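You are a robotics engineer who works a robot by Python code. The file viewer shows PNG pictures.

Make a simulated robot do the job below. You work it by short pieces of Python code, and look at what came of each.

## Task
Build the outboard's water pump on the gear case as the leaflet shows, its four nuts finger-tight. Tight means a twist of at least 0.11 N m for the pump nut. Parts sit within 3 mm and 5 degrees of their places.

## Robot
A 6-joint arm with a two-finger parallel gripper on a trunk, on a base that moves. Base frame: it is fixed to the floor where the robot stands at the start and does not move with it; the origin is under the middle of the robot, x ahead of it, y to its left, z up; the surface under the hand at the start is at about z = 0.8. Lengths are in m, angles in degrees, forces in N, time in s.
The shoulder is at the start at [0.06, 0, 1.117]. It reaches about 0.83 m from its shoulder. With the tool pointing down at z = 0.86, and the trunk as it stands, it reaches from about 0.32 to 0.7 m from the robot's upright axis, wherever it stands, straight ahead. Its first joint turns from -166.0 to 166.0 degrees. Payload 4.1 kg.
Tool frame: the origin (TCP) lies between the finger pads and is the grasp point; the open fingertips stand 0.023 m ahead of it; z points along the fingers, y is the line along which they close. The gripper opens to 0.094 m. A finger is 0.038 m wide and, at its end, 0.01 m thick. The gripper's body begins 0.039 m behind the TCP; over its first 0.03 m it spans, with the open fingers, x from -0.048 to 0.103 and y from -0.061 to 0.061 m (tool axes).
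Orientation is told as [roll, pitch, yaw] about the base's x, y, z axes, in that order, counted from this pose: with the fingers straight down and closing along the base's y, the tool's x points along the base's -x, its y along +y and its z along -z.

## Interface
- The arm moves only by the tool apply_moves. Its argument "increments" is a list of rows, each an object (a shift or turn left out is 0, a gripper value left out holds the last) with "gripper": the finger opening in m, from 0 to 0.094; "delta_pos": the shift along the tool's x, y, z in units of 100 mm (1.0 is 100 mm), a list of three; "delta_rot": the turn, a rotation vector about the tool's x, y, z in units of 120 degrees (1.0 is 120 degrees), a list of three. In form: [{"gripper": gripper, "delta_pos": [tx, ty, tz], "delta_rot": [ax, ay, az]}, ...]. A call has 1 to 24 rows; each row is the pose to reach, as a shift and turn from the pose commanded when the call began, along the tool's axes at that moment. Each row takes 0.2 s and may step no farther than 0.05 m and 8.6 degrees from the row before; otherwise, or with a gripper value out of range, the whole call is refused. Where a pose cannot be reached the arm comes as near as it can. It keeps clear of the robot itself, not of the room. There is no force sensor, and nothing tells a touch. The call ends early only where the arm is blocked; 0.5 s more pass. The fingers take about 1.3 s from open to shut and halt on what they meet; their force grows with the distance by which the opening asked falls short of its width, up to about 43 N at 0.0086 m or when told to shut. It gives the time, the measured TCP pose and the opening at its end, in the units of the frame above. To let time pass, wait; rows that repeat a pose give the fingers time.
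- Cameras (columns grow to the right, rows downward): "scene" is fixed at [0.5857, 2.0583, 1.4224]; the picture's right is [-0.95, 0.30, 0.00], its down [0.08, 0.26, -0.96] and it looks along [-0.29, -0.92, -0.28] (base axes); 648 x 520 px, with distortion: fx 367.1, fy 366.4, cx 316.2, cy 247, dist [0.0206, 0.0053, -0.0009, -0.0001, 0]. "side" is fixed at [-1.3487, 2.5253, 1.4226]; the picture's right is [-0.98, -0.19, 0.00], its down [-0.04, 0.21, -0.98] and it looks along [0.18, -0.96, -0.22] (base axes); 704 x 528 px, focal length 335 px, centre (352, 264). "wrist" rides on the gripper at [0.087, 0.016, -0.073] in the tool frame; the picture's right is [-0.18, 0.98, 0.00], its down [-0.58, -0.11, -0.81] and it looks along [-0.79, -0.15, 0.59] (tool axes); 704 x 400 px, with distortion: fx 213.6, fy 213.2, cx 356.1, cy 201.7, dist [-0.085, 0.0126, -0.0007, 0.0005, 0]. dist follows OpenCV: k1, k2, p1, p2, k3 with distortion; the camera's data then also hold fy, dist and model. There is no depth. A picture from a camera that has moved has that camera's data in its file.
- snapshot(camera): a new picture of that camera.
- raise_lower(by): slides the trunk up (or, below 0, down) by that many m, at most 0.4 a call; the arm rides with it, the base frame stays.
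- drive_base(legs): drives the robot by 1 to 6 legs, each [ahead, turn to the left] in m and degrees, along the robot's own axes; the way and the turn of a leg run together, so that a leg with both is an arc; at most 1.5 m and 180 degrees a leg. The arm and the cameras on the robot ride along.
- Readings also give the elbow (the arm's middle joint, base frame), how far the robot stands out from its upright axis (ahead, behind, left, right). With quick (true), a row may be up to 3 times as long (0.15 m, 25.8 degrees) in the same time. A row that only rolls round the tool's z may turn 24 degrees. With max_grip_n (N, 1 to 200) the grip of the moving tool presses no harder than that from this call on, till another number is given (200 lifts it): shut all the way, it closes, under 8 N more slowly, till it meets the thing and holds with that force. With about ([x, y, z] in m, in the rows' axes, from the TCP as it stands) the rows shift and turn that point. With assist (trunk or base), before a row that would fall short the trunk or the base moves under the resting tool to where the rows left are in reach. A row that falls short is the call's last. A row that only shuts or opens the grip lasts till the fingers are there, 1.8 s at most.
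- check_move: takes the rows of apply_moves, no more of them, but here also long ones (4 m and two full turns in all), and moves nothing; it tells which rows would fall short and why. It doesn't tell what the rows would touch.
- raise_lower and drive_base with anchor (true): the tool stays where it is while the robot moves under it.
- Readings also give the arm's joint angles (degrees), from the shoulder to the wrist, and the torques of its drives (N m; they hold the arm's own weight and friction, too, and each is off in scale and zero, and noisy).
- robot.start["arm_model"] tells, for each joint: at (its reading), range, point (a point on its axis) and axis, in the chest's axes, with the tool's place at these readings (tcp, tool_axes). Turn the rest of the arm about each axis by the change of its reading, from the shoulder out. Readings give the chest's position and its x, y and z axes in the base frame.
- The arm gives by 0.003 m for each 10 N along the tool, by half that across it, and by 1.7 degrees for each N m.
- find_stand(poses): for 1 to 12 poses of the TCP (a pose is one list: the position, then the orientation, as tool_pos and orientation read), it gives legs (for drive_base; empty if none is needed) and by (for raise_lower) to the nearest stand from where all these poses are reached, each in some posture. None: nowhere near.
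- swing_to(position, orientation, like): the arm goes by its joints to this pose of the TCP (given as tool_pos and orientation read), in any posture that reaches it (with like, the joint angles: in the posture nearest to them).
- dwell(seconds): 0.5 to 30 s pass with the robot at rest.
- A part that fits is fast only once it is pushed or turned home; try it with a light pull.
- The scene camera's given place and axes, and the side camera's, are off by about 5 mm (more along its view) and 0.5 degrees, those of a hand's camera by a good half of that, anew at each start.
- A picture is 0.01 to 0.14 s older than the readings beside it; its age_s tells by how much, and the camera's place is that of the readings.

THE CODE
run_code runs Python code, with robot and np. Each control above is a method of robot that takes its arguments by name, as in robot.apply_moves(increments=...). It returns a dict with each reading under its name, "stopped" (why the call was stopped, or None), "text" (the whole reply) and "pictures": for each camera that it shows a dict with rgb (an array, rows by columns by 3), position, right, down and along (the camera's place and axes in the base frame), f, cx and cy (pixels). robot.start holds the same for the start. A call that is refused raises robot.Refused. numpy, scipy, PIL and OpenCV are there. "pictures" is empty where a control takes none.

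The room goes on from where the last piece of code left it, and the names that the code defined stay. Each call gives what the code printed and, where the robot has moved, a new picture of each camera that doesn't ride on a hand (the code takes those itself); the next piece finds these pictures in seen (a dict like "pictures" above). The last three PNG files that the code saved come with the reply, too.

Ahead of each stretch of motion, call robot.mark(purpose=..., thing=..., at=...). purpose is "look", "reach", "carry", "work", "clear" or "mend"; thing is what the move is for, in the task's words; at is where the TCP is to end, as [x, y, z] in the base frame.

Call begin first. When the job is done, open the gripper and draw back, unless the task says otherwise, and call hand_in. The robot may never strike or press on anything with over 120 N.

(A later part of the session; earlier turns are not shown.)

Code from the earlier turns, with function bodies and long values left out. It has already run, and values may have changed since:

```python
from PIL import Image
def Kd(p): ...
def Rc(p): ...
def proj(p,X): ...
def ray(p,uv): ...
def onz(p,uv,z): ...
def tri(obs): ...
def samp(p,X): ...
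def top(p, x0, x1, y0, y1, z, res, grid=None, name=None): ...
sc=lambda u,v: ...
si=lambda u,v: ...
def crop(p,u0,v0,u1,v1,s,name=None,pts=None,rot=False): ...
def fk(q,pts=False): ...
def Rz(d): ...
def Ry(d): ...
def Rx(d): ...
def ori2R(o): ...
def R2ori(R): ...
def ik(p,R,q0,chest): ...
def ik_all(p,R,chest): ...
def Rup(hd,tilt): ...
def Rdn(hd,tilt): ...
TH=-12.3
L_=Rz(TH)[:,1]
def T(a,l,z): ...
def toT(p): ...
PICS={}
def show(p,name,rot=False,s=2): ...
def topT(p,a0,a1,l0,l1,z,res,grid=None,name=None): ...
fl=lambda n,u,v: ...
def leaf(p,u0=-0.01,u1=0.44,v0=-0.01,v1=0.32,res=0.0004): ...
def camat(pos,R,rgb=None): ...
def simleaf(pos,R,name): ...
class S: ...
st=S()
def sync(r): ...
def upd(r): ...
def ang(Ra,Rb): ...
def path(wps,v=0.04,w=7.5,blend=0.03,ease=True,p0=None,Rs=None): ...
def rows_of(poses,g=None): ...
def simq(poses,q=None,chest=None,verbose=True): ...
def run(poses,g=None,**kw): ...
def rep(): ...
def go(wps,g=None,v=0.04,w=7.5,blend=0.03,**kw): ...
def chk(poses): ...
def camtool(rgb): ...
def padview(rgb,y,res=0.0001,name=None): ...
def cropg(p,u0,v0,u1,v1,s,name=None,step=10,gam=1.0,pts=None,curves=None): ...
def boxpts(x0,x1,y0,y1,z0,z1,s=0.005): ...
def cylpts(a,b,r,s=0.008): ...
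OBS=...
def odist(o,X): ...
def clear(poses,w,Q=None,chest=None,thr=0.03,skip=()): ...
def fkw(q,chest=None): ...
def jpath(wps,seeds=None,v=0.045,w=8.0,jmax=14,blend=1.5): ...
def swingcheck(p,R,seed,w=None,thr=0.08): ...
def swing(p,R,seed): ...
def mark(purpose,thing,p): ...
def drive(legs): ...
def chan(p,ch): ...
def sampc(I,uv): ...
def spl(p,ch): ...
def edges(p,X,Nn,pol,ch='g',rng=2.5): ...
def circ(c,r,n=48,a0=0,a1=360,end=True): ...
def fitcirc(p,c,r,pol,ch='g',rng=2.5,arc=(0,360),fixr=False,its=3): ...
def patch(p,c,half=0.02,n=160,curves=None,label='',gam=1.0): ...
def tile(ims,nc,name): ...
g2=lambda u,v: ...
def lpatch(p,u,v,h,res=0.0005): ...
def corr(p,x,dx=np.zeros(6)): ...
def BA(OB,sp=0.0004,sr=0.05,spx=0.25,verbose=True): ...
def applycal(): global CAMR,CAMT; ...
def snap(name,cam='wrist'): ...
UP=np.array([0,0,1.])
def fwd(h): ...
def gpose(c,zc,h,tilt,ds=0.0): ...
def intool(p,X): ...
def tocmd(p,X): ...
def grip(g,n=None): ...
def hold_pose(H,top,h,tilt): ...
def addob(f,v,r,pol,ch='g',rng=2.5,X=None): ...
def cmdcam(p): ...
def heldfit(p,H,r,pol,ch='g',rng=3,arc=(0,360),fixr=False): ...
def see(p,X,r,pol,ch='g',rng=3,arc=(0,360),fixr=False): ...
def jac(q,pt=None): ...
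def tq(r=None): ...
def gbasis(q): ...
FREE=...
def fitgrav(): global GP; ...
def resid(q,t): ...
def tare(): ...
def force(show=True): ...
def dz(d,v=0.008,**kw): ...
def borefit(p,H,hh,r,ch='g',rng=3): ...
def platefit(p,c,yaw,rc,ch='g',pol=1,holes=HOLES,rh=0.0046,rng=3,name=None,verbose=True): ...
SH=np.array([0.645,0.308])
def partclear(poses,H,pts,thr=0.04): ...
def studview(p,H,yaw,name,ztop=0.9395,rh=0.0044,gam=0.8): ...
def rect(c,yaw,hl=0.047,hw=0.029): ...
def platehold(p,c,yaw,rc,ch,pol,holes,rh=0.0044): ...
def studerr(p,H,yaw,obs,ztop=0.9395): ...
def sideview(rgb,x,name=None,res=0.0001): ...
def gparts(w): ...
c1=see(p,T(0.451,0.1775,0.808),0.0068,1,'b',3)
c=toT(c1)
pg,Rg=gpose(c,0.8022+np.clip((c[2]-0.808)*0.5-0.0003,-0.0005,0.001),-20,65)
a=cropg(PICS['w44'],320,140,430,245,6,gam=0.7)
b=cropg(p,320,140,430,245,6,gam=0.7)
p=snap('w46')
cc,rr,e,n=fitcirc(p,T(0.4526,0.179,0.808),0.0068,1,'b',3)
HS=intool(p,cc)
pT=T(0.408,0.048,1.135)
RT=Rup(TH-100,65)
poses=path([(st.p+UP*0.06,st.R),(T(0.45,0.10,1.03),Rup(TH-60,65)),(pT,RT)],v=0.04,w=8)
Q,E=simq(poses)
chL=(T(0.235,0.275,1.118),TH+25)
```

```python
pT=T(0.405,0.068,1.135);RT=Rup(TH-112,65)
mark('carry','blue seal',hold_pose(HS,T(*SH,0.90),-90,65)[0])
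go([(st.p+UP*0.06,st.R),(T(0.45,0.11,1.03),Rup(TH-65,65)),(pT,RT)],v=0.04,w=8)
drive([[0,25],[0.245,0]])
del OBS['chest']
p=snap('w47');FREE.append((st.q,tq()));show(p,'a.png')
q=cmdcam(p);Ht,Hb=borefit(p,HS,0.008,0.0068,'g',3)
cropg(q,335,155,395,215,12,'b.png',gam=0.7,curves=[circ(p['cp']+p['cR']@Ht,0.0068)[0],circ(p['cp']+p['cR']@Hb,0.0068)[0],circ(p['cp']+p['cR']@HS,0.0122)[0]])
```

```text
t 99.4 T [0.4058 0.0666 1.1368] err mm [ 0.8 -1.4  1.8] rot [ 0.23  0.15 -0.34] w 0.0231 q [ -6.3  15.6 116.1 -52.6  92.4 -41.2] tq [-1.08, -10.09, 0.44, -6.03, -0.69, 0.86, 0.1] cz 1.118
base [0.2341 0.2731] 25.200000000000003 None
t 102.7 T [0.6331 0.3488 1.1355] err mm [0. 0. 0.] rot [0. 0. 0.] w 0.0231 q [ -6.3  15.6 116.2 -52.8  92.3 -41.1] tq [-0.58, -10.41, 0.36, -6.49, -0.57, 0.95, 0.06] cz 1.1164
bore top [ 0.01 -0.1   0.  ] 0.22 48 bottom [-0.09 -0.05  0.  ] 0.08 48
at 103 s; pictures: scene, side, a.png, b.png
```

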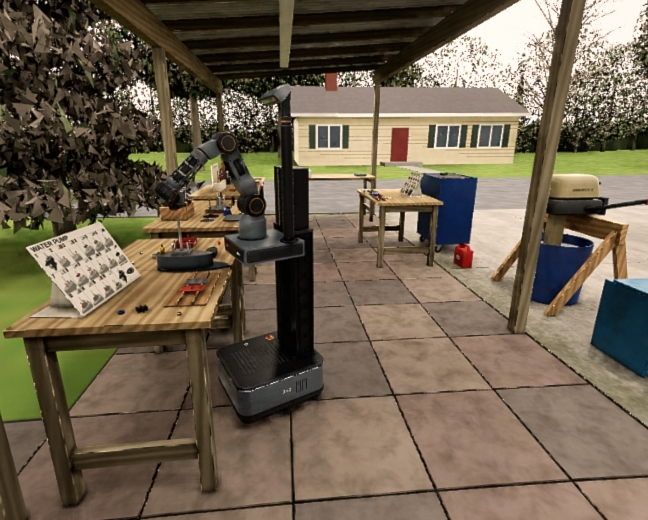

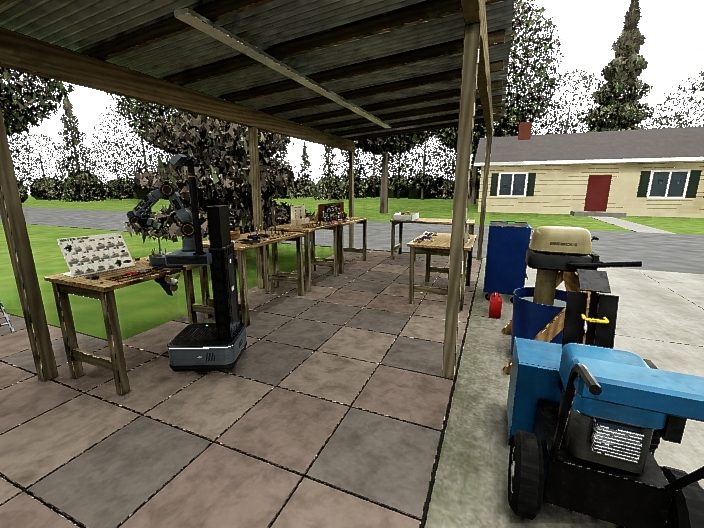

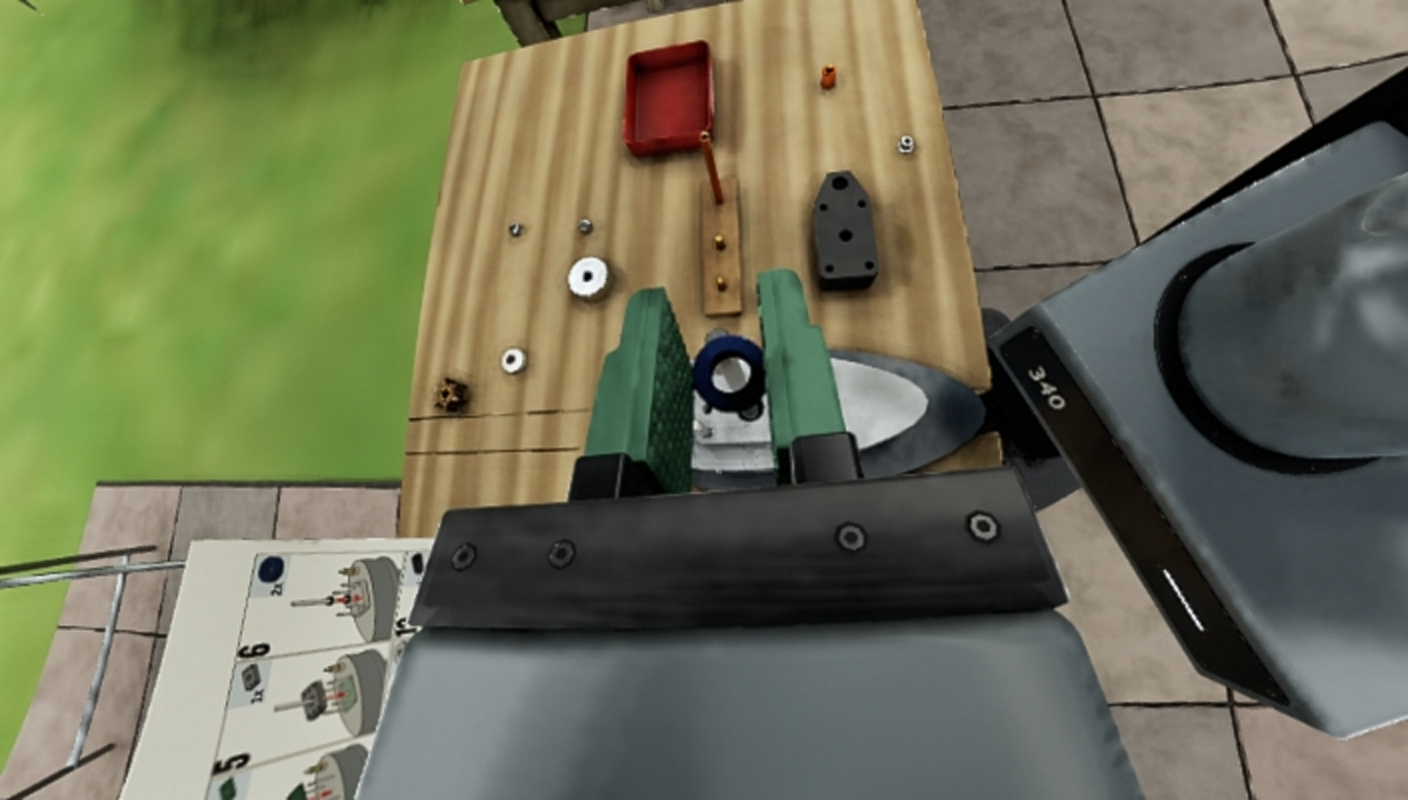

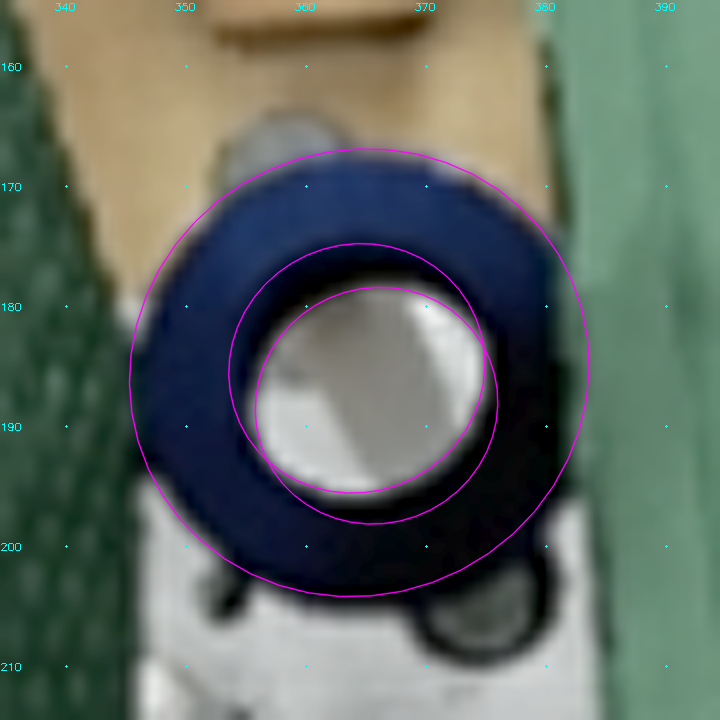

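```python
def hover(Hb,top,h,tilt,gap=0.005,up=0.012,v=0.025):
    p2,R2=hold_pose(Hb,top+UP*gap,h,tilt)
    go([(p2+UP*up,R2),(p2,R2)],v=v,blend=0.005)
def ringview(p,Ht,Hb,r,tg=None,rt=0.0057,name='a.png',gam=0.7,half=22,s=15):
    q=cmdcam(p);u,v=np.round(proj(q,p['cp']+p['cR']@Hb)).astype(int)
    cur=[circ(p['cp']+p['cR']@Ht,r)[0],circ(p['cp']+p['cR']@Hb,r)[0]]+([circ(tg,rt)[0]] if tg is not None else [])
    a=cropg(q,u-half,v-half,u+half,v+half,s,gam=gam,curves=cur);b=cropg(q,u-half,v-half,u+half,v+half,s,gam=gam,step=5);Image.fromarray(np.hstack([a,b])).save(name)
hover(Hb,tocmd(p,T(0.6445,0.308,1.066)),-90,65)
p=snap('w48');q=cmdcam(p)
X0=T(0.6445,0.308,1.066)
tg=see(p,X0,0.0044,0,'g',2.5)
print(toT(tg-(st.p+st.R@Hb))*1000)
ringview(p,Ht,Hb,0.0068,tg,0.0044)
```

```text
t 103.9 T [0.6433 0.319  1.101 ] err mm [-1.4  0.3  0.3] rot [ 0.04  0.17 -0.06] w 0.0231 q [ -1.2  20.2 116.9 -54.1  88.1 -37.7] tq [-0.55, -11.75, 0.44, -5.42, -0.53, 0.79, 0.04] cz 1.1166
seen [0.6459 0.3085 1.066 ] r 4.69 e 0.3 27 cmd [0.6453 0.3086 1.0649]
[ 0.4194  0.2432 -6.6298]
at 104 s; pictures: scene, side, a.png
```

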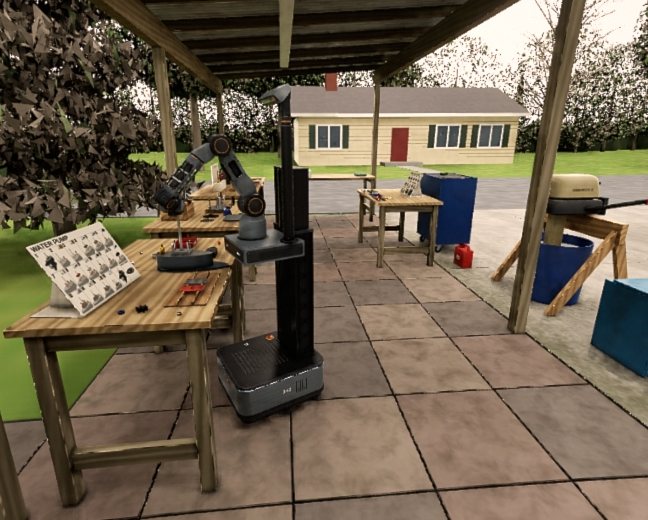

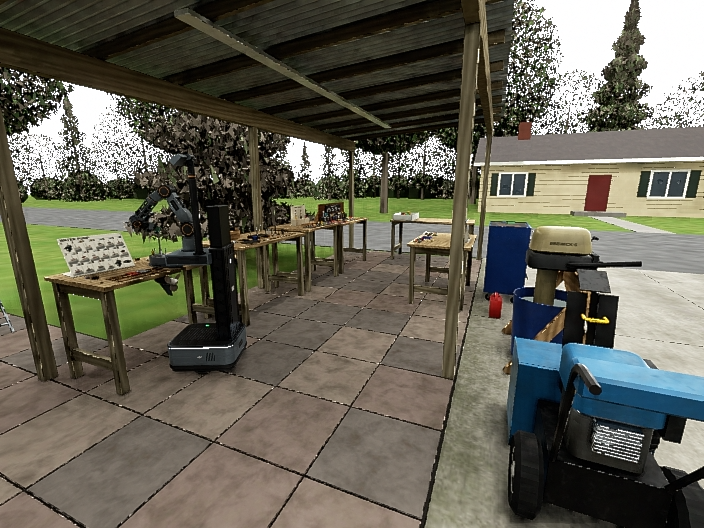

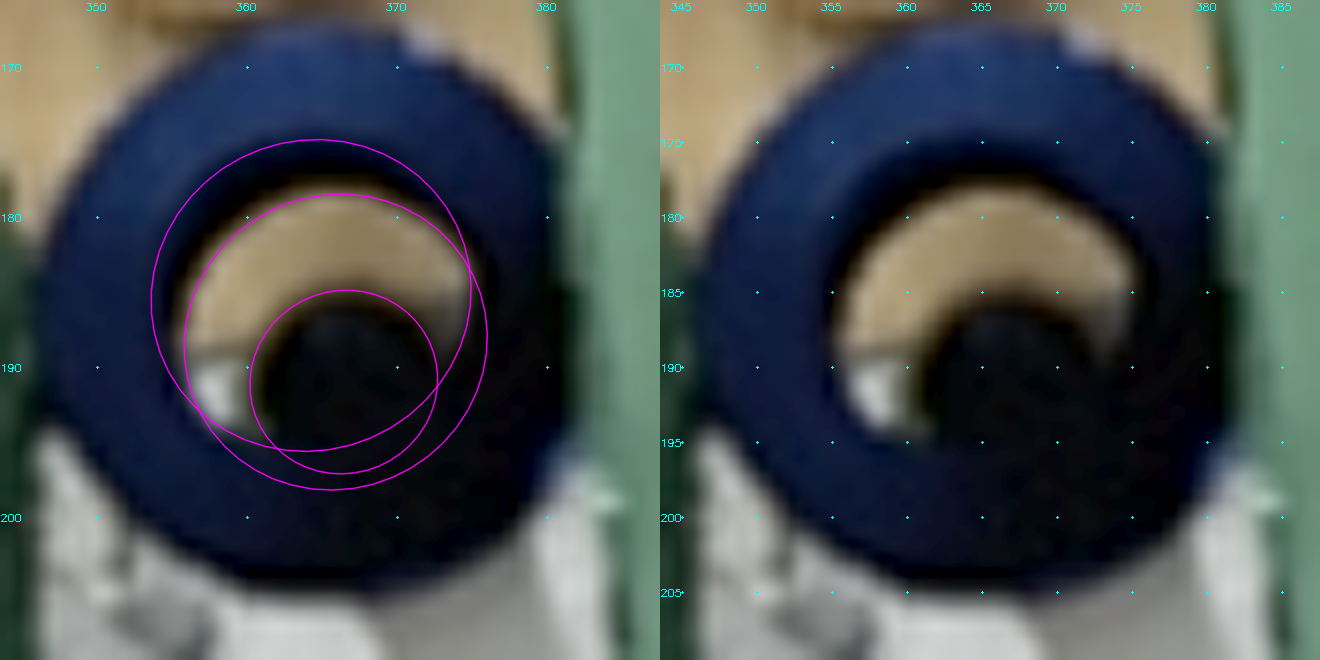

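```python
fitgrav();tare()
d=T(0.0003,0.0004,0)
run([(st.p+d-UP*z,st.R) for z in (0.002,0.005,0.009,0.014,0.022,0.032)]);force()
p=snap('w49');ringview(p,Ht,Hb,0.0068,half=30,s=11)
```

```text
grav [29.19 23.01  1.25  0.   -0.01 -0.61  1.46 -0.41  0.13 -0.    0.07] rms [0.25 0.42 0.21 0.06 0.07 0.03]
t 105.4 T [0.6452 0.3199 1.0693] err mm [0.2 0.9 0.6] rot [ 0.04  0.17 -0.06] w 0.0231 q [ -1.2  24.4 117.5 -54.4  85.4 -33.8] tq [-0.47, -11.41, 0.33, -5.63, -0.48, 0.84, 0.09] cz 1.1166
   force on tool (a,l,z) [-0.3 -0.1 -0.1] res [ 0.08  0.94 -0.66 -0.01  0.    0.05]
at 105 s; pictures: scene, side, a.png
```

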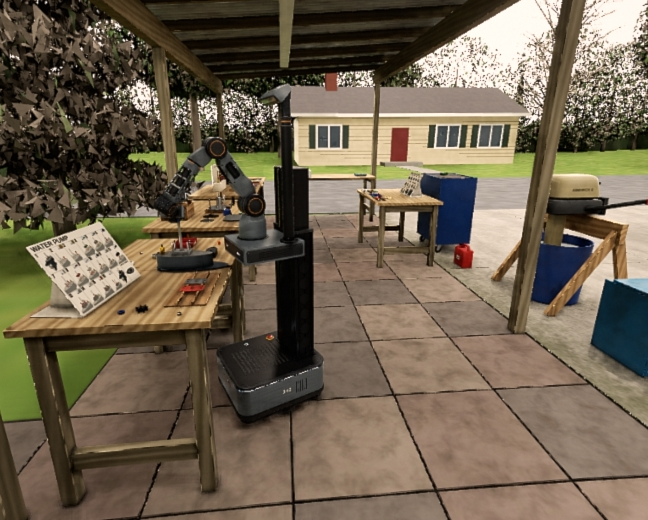

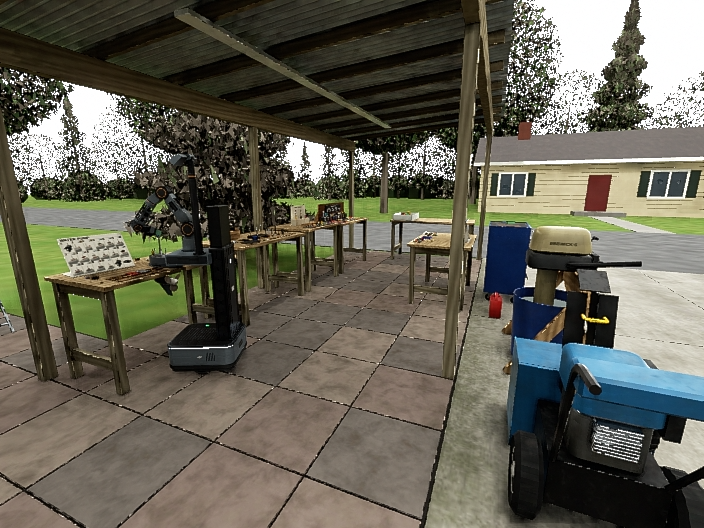

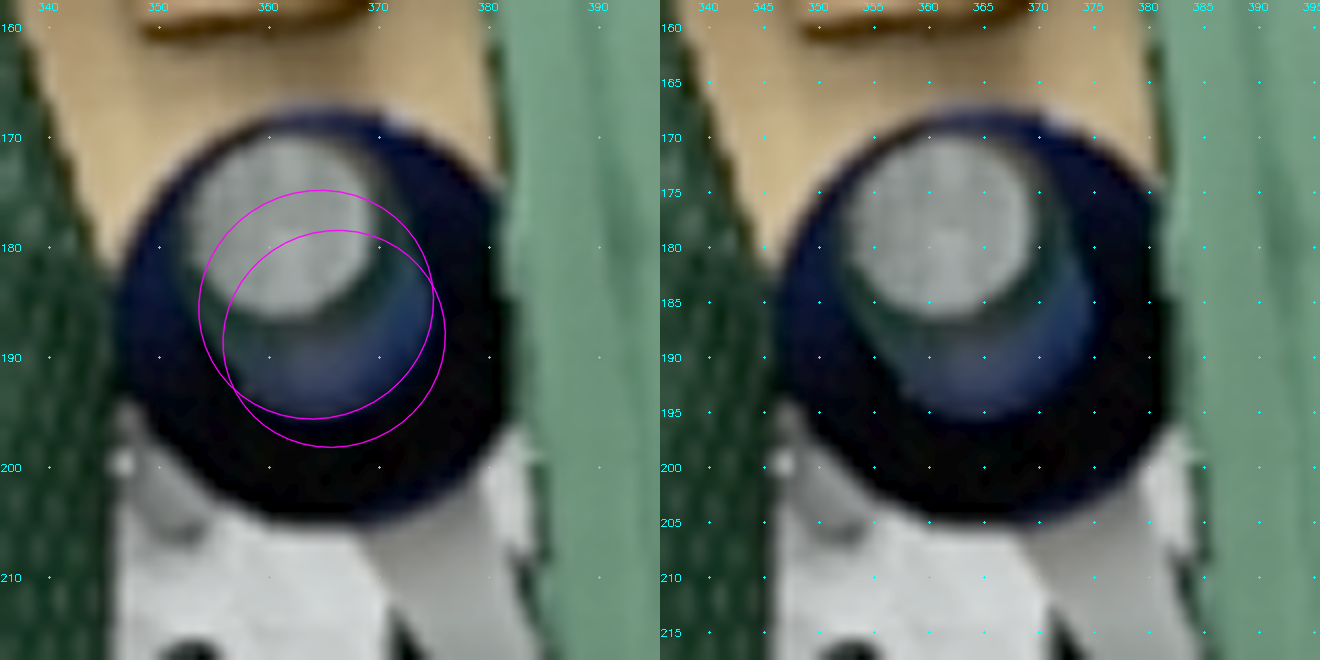

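```python
pe=st.p+T(-0.0004,0.0004,0.897-toT(st.p+st.R@Hb)[2])
poses=path([(pe,st.R)],v=0.025);Q,E=simq(poses);clear(poses,0.023,Q,thr=0.015)
run(poses);force()
p=snap('w50');show(p,'b.png');ringview(p,Ht,Hb,0.0068,tocmd(p,T(*SH,0.893)),0.0123,half=30,s=11)
```

```text
n 7 maxerr 0.0 maxstep [0. 4. 1. 1. 2. 3.] min [ -1.  26. 114. -57.  75. -32.] max [ -1.  46. 118. -55.  84. -18.] end [ -1.  46. 114. -57.  75. -18.]
clear: fing-shaft 5.8@6, fing-NL 6.4@6, fing-base 6.6@6, fing-FL 7.2@5, fing-NR 9.8@6, fing-FR 10.6@6, cam-shaft 14.4@5
t 107.2 T [0.6446 0.3186 0.9264] err mm [ 0.  -0.8  0.2] rot [ 0.04  0.21 -0.05] w 0.0231 q [ -1.2  46.3 114.1 -57.1  74.8 -18.3] tq [-0.16, -14.96, 0.42, -3.05, -0.14, 0.99, 0.03] cz 1.1166
   force on tool (a,l,z) [0.1 0.7 0.2] res [ 0.39 -0.03 -0.13  0.04  0.02 -0.01]
at 107 s; pictures: scene, side, b.png, a.png
```

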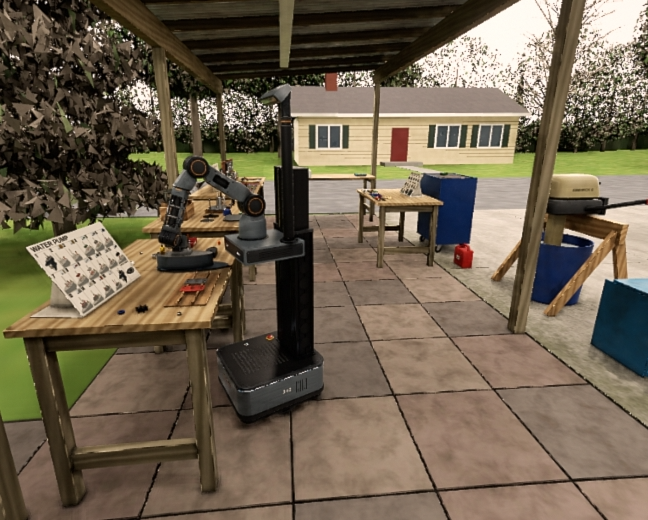

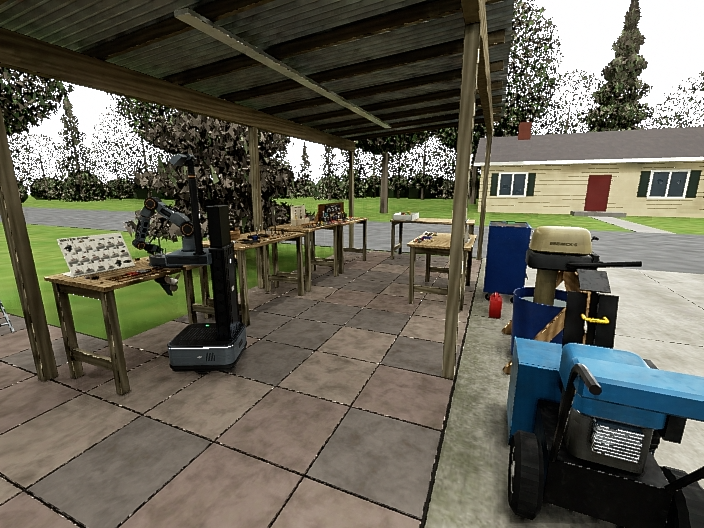

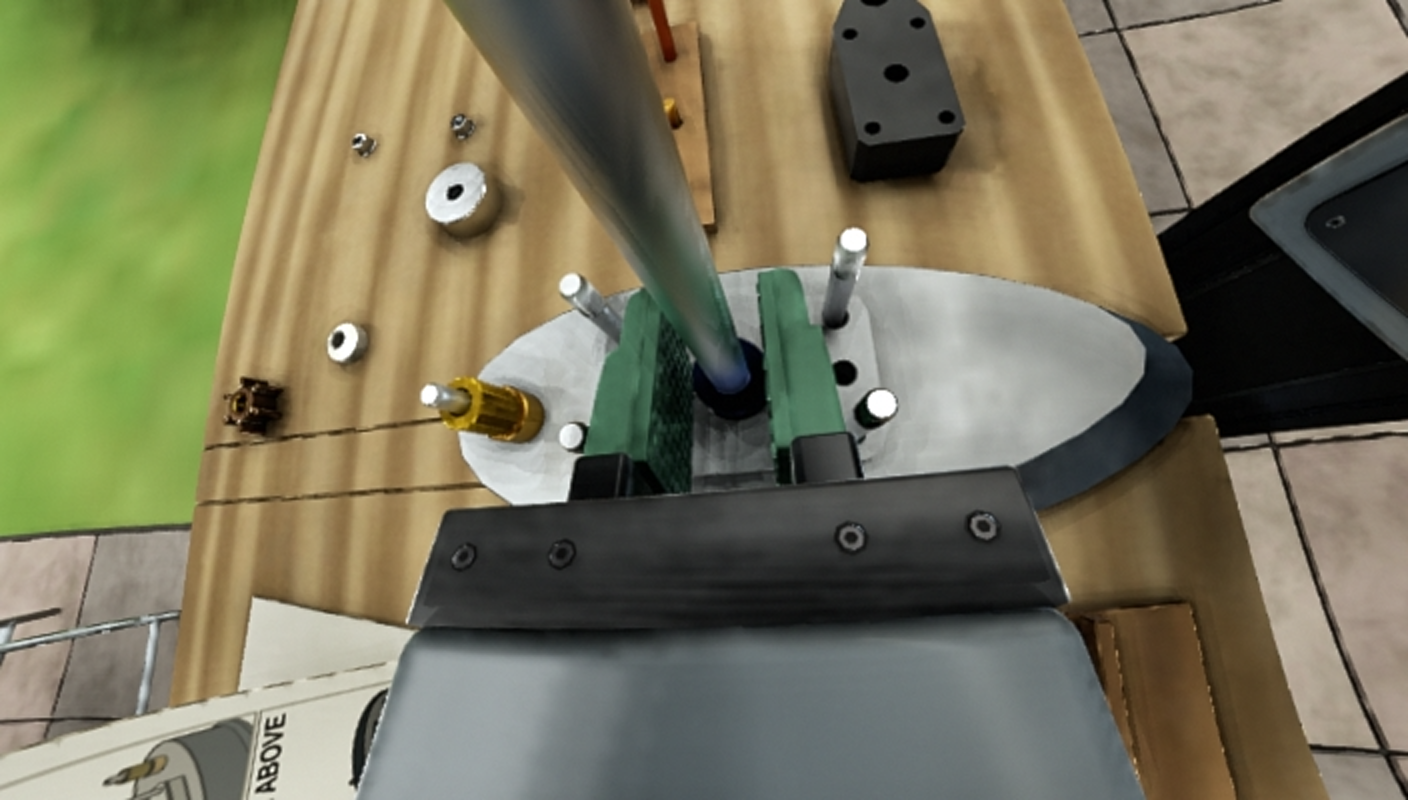

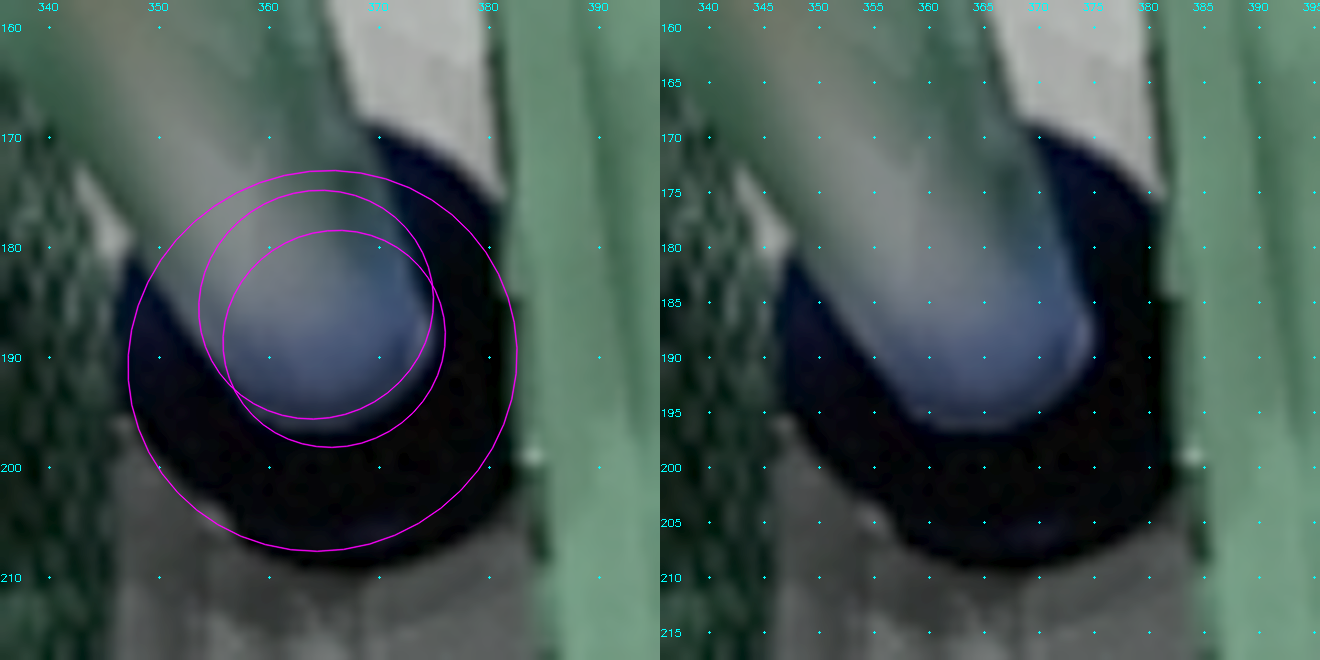

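```python
run([(st.p+T(0,0.0003,-0.003),st.R),(st.p+T(0,0.0003,-0.0058),st.R)]);force()
p=snap('w51')
grip(0.029);force()
p=snap('w52')
a=cropg(PICS['w51'],330,155,400,225,9,gam=0.5);b=cropg(p,330,155,400,225,9,gam=0.5,curves=[circ(T(*SH,z),0.012,40,0,180)[0] for z in (0.893,0.885)]);Image.fromarray(np.hstack([a,b])).save('a.png')
```

```text
t 107.9 T [0.6434 0.3184 0.922 ] err mm [-1.2 -1.3  1.6] rot [-0.06  0.19 -0.06] w 0.0231 q [ -1.2  47.3 113.7 -57.2  74.7 -17.8] tq [-1.25, -14.13, 0.35, -3.68, -0.13, 0.6, 0.07] cz 1.1166
   force on tool (a,l,z) [-0.6 -2.1  1.4] res [-0.7   0.9  -0.84  0.04 -0.37  0.03]
t 108.7 T [0.6458 0.3194 0.9204] err mm [ 1.2 -0.3  0. ] rot [-0.06  0.19 -0.06] w 0.0288 q [ -1.2  47.4 113.6 -57.2  74.6 -17.7] tq [-0.62, -14.93, 0.37, -3.11, -0.23, 1.04, 0.07] cz 1.1166
   force on tool (a,l,z) [-0.2 -0.2 -0.5] res [-0.07  0.12 -0.27 -0.06  0.07  0.03]
at 109 s; pictures: scene, side, a.png
```

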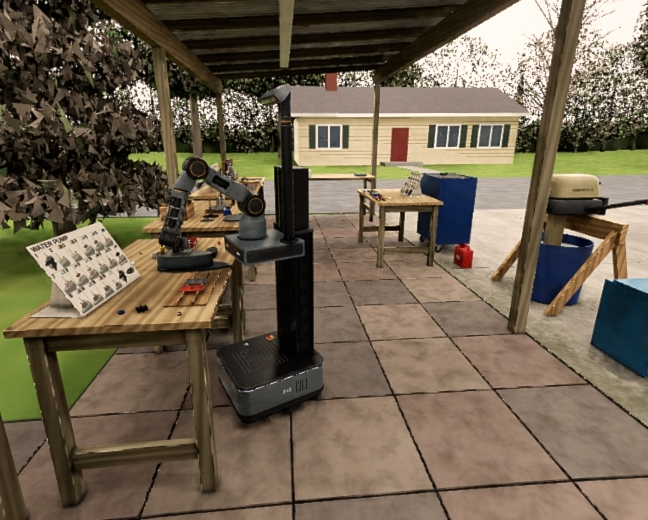

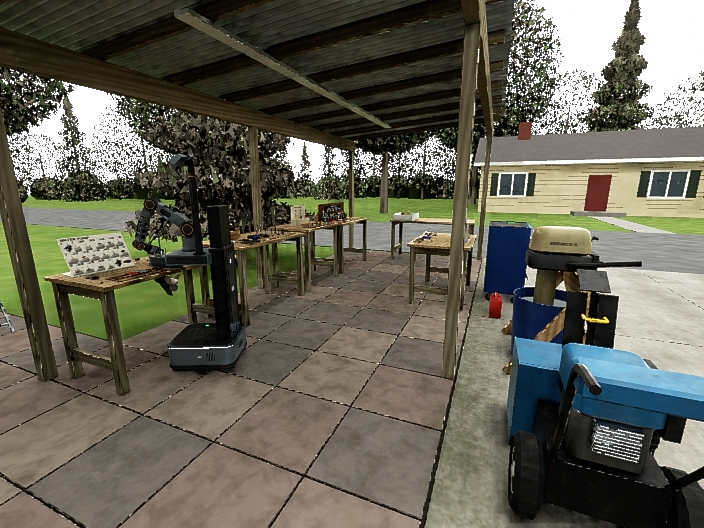

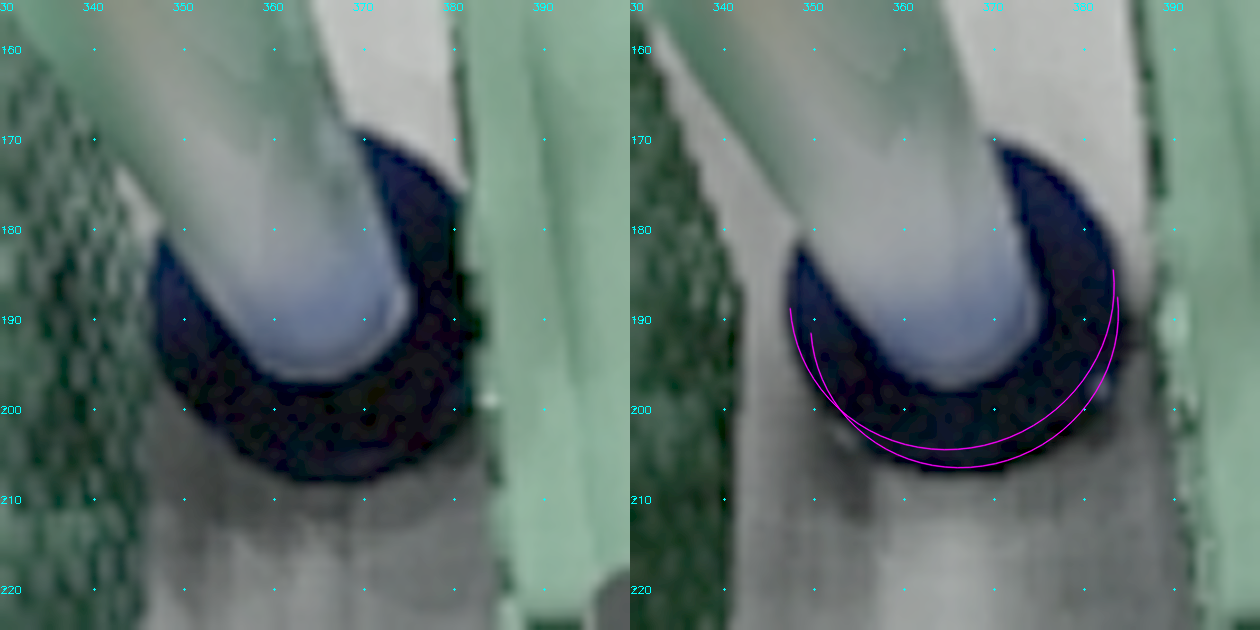

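```python
mark('work','blue seal',st.p+T(0,0.0012,0))
p0=st.p+T(0,0.0012,0)
run([(p0+UP*0.006,st.R),(p0+UP*0.011,st.R),(p0+UP*0.011,st.R)],[0.029,0.029,0.0135])
p=snap('w53');tare()
def press(zs,fmax=15):
    for z in zs:
        pz=st.p.copy();pz[2]=z;run([(pz,st.R)]);F=force()
        if F[2]>fmax: break
    return F
press([0.926,0.923,0.920],12)
p=snap('w54')
a=cropg(PICS['w53'],330,155,400,225,9,gam=0.5);b=cropg(p,330,155,400,225,9,gam=0.5);Image.fromarray(np.hstack([a,b])).save('a.png')
```

```text
t 110.6 T [0.6447 0.321  0.932 ] err mm [0.1 0.1 0.6] rot [-0.06  0.19  0.04] w 0.0141 q [ -1.4  45.6 114.1 -56.7  75.3 -18.9] tq [-0.68, -14.64, 0.48, -3.06, -0.21, 0.96, 0.13] cz 1.1166
t 111.2 T [0.6441 0.3208 0.9265] err mm [-0.6 -0.2  0.5] rot [-0.05  0.23 -0.05] w 0.0141 q [ -1.4  46.5 113.8 -56.8  75.  -18.3] tq [-0.7, -14.51, 0.35, -3.44, -0.26, 1.01, 0.11] cz 1.1166
   force on tool (a,l,z) [-0.4 -0.2 -0.4] res [-0.02  0.21 -0.45 -0.06  0.05 -0.02]
t 111.9 T [0.6447 0.3204 0.9217] err mm [ 0.1 -0.5 -1.3] rot [-0.06  0.19 -0.06] w 0.0141 q [ -1.4  47.  113.7 -57.   74.8 -18. ] tq [-0.78, -14.02, 0.44, -3.63, -0.14, 1.1, 0.07] cz 1.1166
   force on tool (a,l,z) [ 0.3 -0.5 -0.8] res [-0.1   0.74 -0.69  0.05  0.13 -0.06]
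t 112.4 T [0.6445 0.3212 0.9206] err mm [-0.1  0.2  0.6] rot [-0.06  0.19 -0.06] w 0.0141 q [ -1.4  47.4 113.5 -57.   74.6 -17.8] tq [-0.49, -14.2, 0.35, -3.47, -0.3, 0.97, 0.12] cz 1.1166
   force on tool (a,l,z) [-0.8  0.4  0. ] res [ 0.19  0.6  -0.56 -0.11  0.   -0.01]
at 112 s; pictures: scene, side, a.png
```

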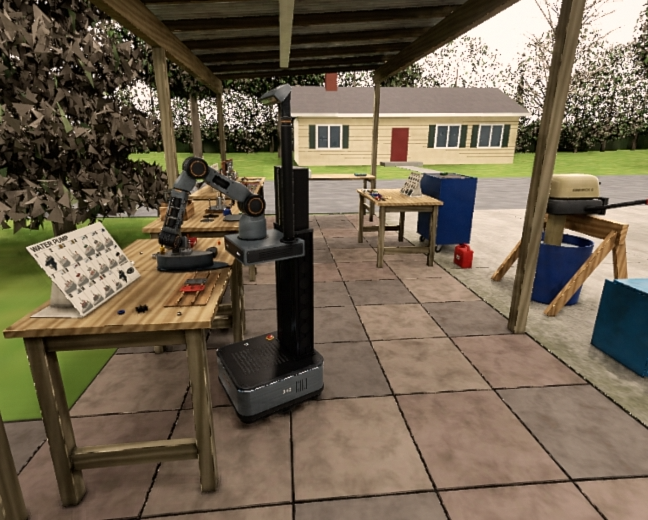

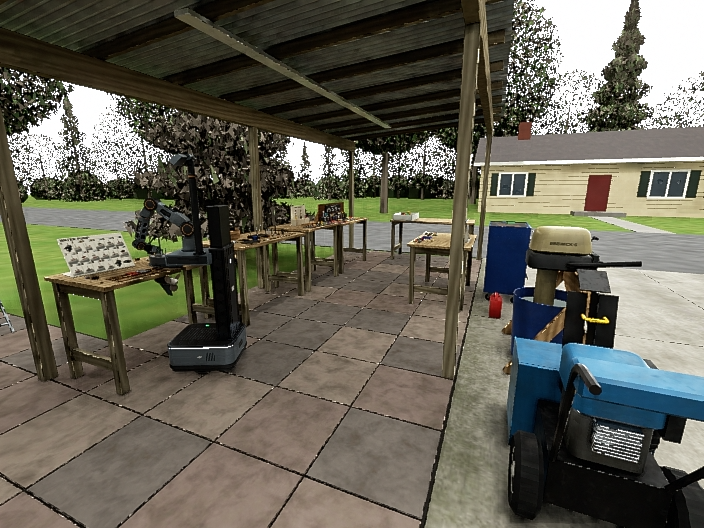

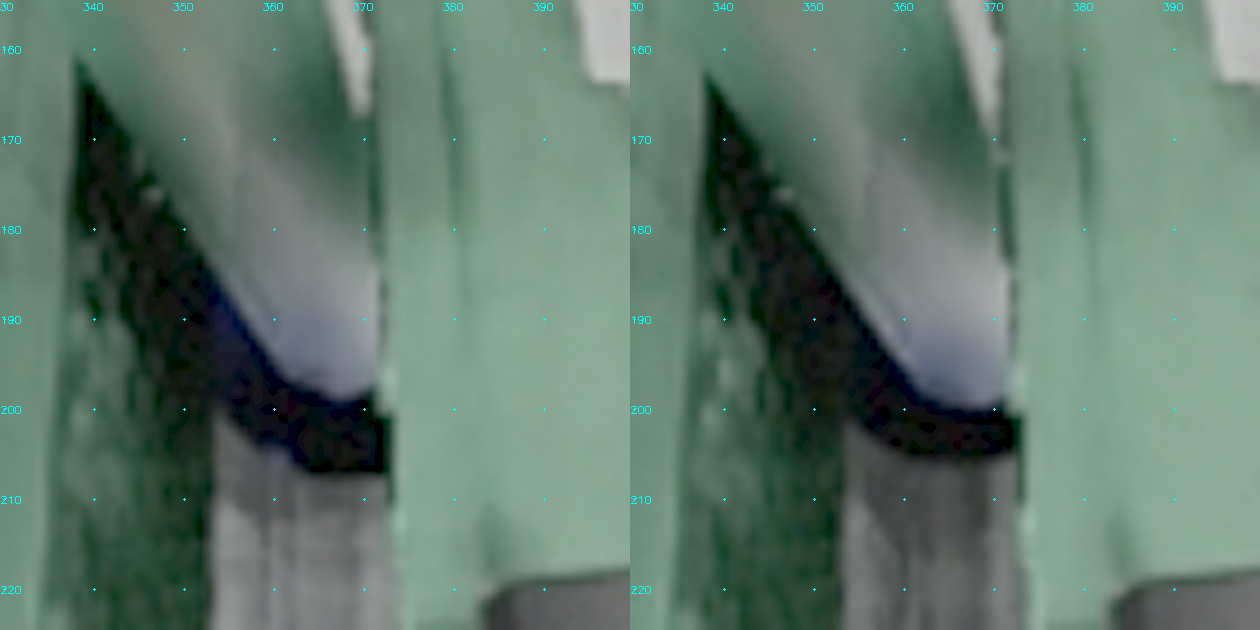

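```python
mark('clear','blue seal',st.p+T(0,0.045,0.05))
go([(st.p+T(0,0.004,0.012),st.R),(st.p+T(0,0.04,0.045),st.R)],v=0.03,blend=0.005,g=None)
st.tare=np.zeros(6)
p=snap('w55');cropg(p,330,110,400,180,12,'a.png',gam=0.6,curves=[circ(T(*SH,z),0.012,40)[0] for z in (0.893,0.8855)])
OBS.update(imp=('c',0.674,0.8035,0.023,0.82),red=('b',0.477,0.571,0.609,0.667,0.822))
pg,Rg=gpose((0.7416,0.8118),0.802,88,65,-0.0015)
poses=jpath([(T(0.655,0.45,1.02),Rup(TH-110,58)),(pg+UP*0.10-L_*0.02,Rg),(pg+UP*0.035,Rg)],[None,(-13,70,70,100,48,45),None])
Q,E=simq(poses);clear(poses,0.04,Q,thr=0.06);print(np.array([toT(a) for a,b in poses])[::3]);chk(poses);clear([(pg,Rg)],0.042)
```

```text
t 113.6 T [0.644  0.3608 0.9647] err mm [-0.6 -0.1 -0.3] rot [0.04 0.17 0.04] w 0.0141 q [ -6.3  42.  111.6 -51.4  80.5 -22.7] tq [-0.28, -13.87, 0.37, -4.32, -0.38, 1.08, 0.08] cz 1.1166
n 27 maxerr 0.0 maxstep [1. 5. 7. 8. 6. 4.] min [-12.  42.  64. -48.  46. -24.] max [ -7.  74. 108. 102.  94.  46.] end [-12.  74.  64. 102.  46.  46.]
clear: fing-imp 23.2@26, fing-FL 29.9@0, fing-NL 33.8@0, fing-table 37.2@26, fing-shaft 37.5@0, body-table 46.4@26, body-imp 46.5@26, fing-base 60.0@0
[[0.6484 0.3748 0.974 ]
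 [0.6463 0.4594 1.    ]
 [0.6245 0.5198 0.9629]
 [0.6137 0.5837 0.9376]
 [0.6176 0.6457 0.9264]
 [0.6357 0.6996 0.9245]
 [0.6652 0.7412 0.9271]
 [0.702  0.7685 0.9296]
 [0.7369 0.787  0.9106]]
every row is in reach
clear: fing-table 2.2@0, fing-imp 9.8@0, body-table 11.4@0, body-imp 23.5@0
at 114 s; pictures: scene, side, a.png
```

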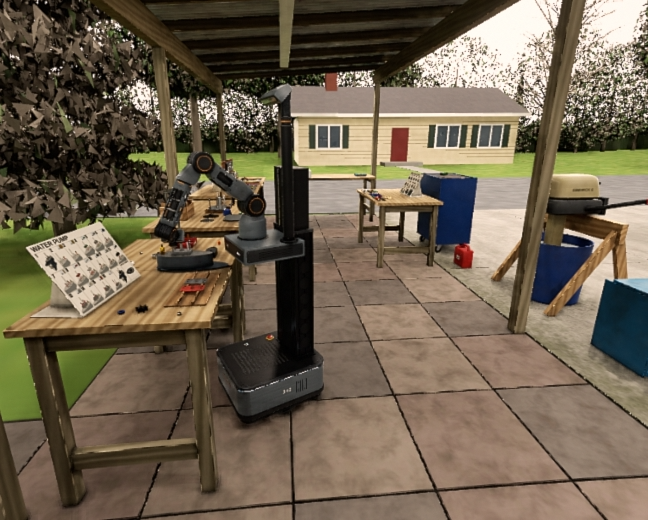

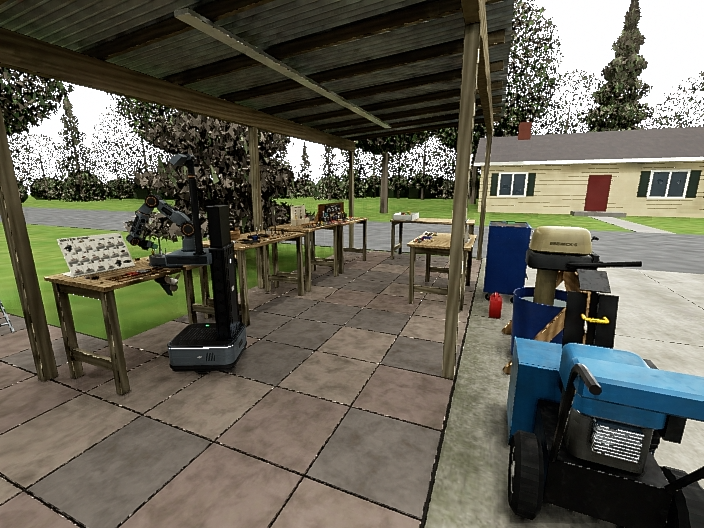

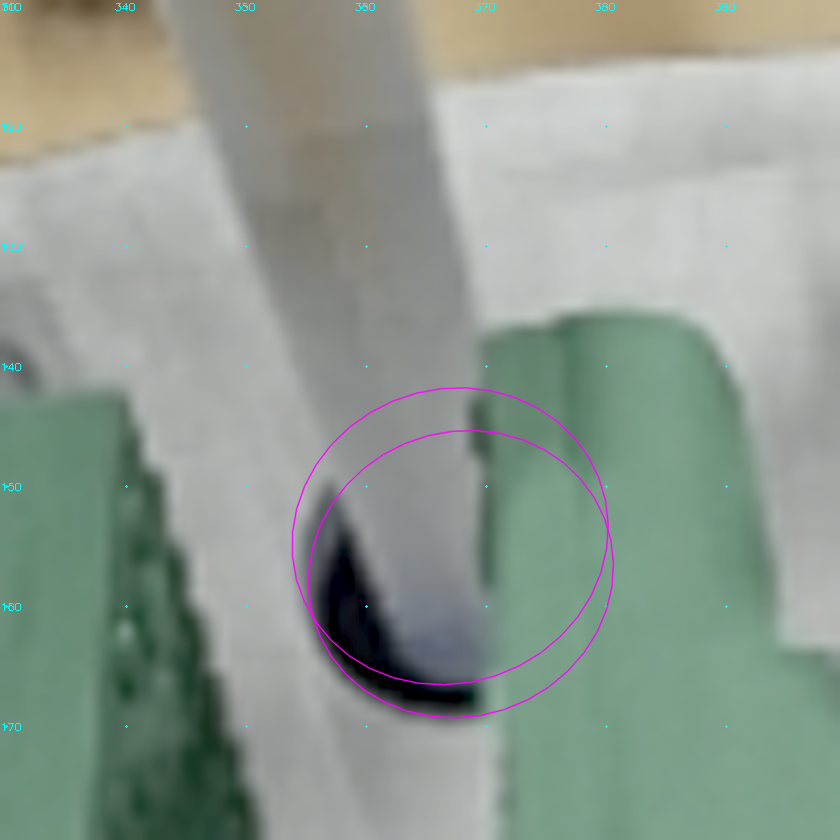

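```python
mark('reach','blue seal',pg)
run(poses[:24],[0.014,0.014,0.02]+[0.04]*21);FREE.append((st.q,tq()))
p=snap('w56');show(p,'b.png')
c1=see(p,T(0.7416,0.8118,0.808),0.0068,1,'b',3)
pg,Rg=gpose(toT(c1),0.802,88,65,-0.0015)
go([(pg+UP*0.028,Rg)],v=0.025)
p=snap('w57');show(p,'a.png')
c1=see(p,T(0.7416,0.8118,0.808),0.0068,1,'b',3)
```

```text
t 118.7 T [0.728  0.7793 0.9271] err mm [ 0.4 -0.4  1. ] rot [-0.07  0.09  0.03] w 0.0398 q [-10.2  62.5  74.6  93.7  48.9  44.6] tq [-0.9, -20.66, 0.51, -6.52, 0.85, 0.61, 0.03] cz 1.1166
seen [0.7445 0.8124 0.808 ] r 6.58 e 0.31 48 cmd [0.7436 0.8131 0.8069]
t 119.9 T [0.743  0.8047 0.8556] err mm [-0.2  1.9 -1.1] rot [0.01 0.04 0.29] w 0.0398 q [-11.9  76.   62.1 101.6  46.   46.2] tq [-0.68, -21.63, 0.39, -6.75, 0.79, 0.66, 0.03] cz 1.1166
seen [0.7442 0.8122 0.808 ] r 7.05 e 0.27 44 cmd [0.7439 0.8118 0.8077]
at 120 s; pictures: scene, side, b.png, a.png
```

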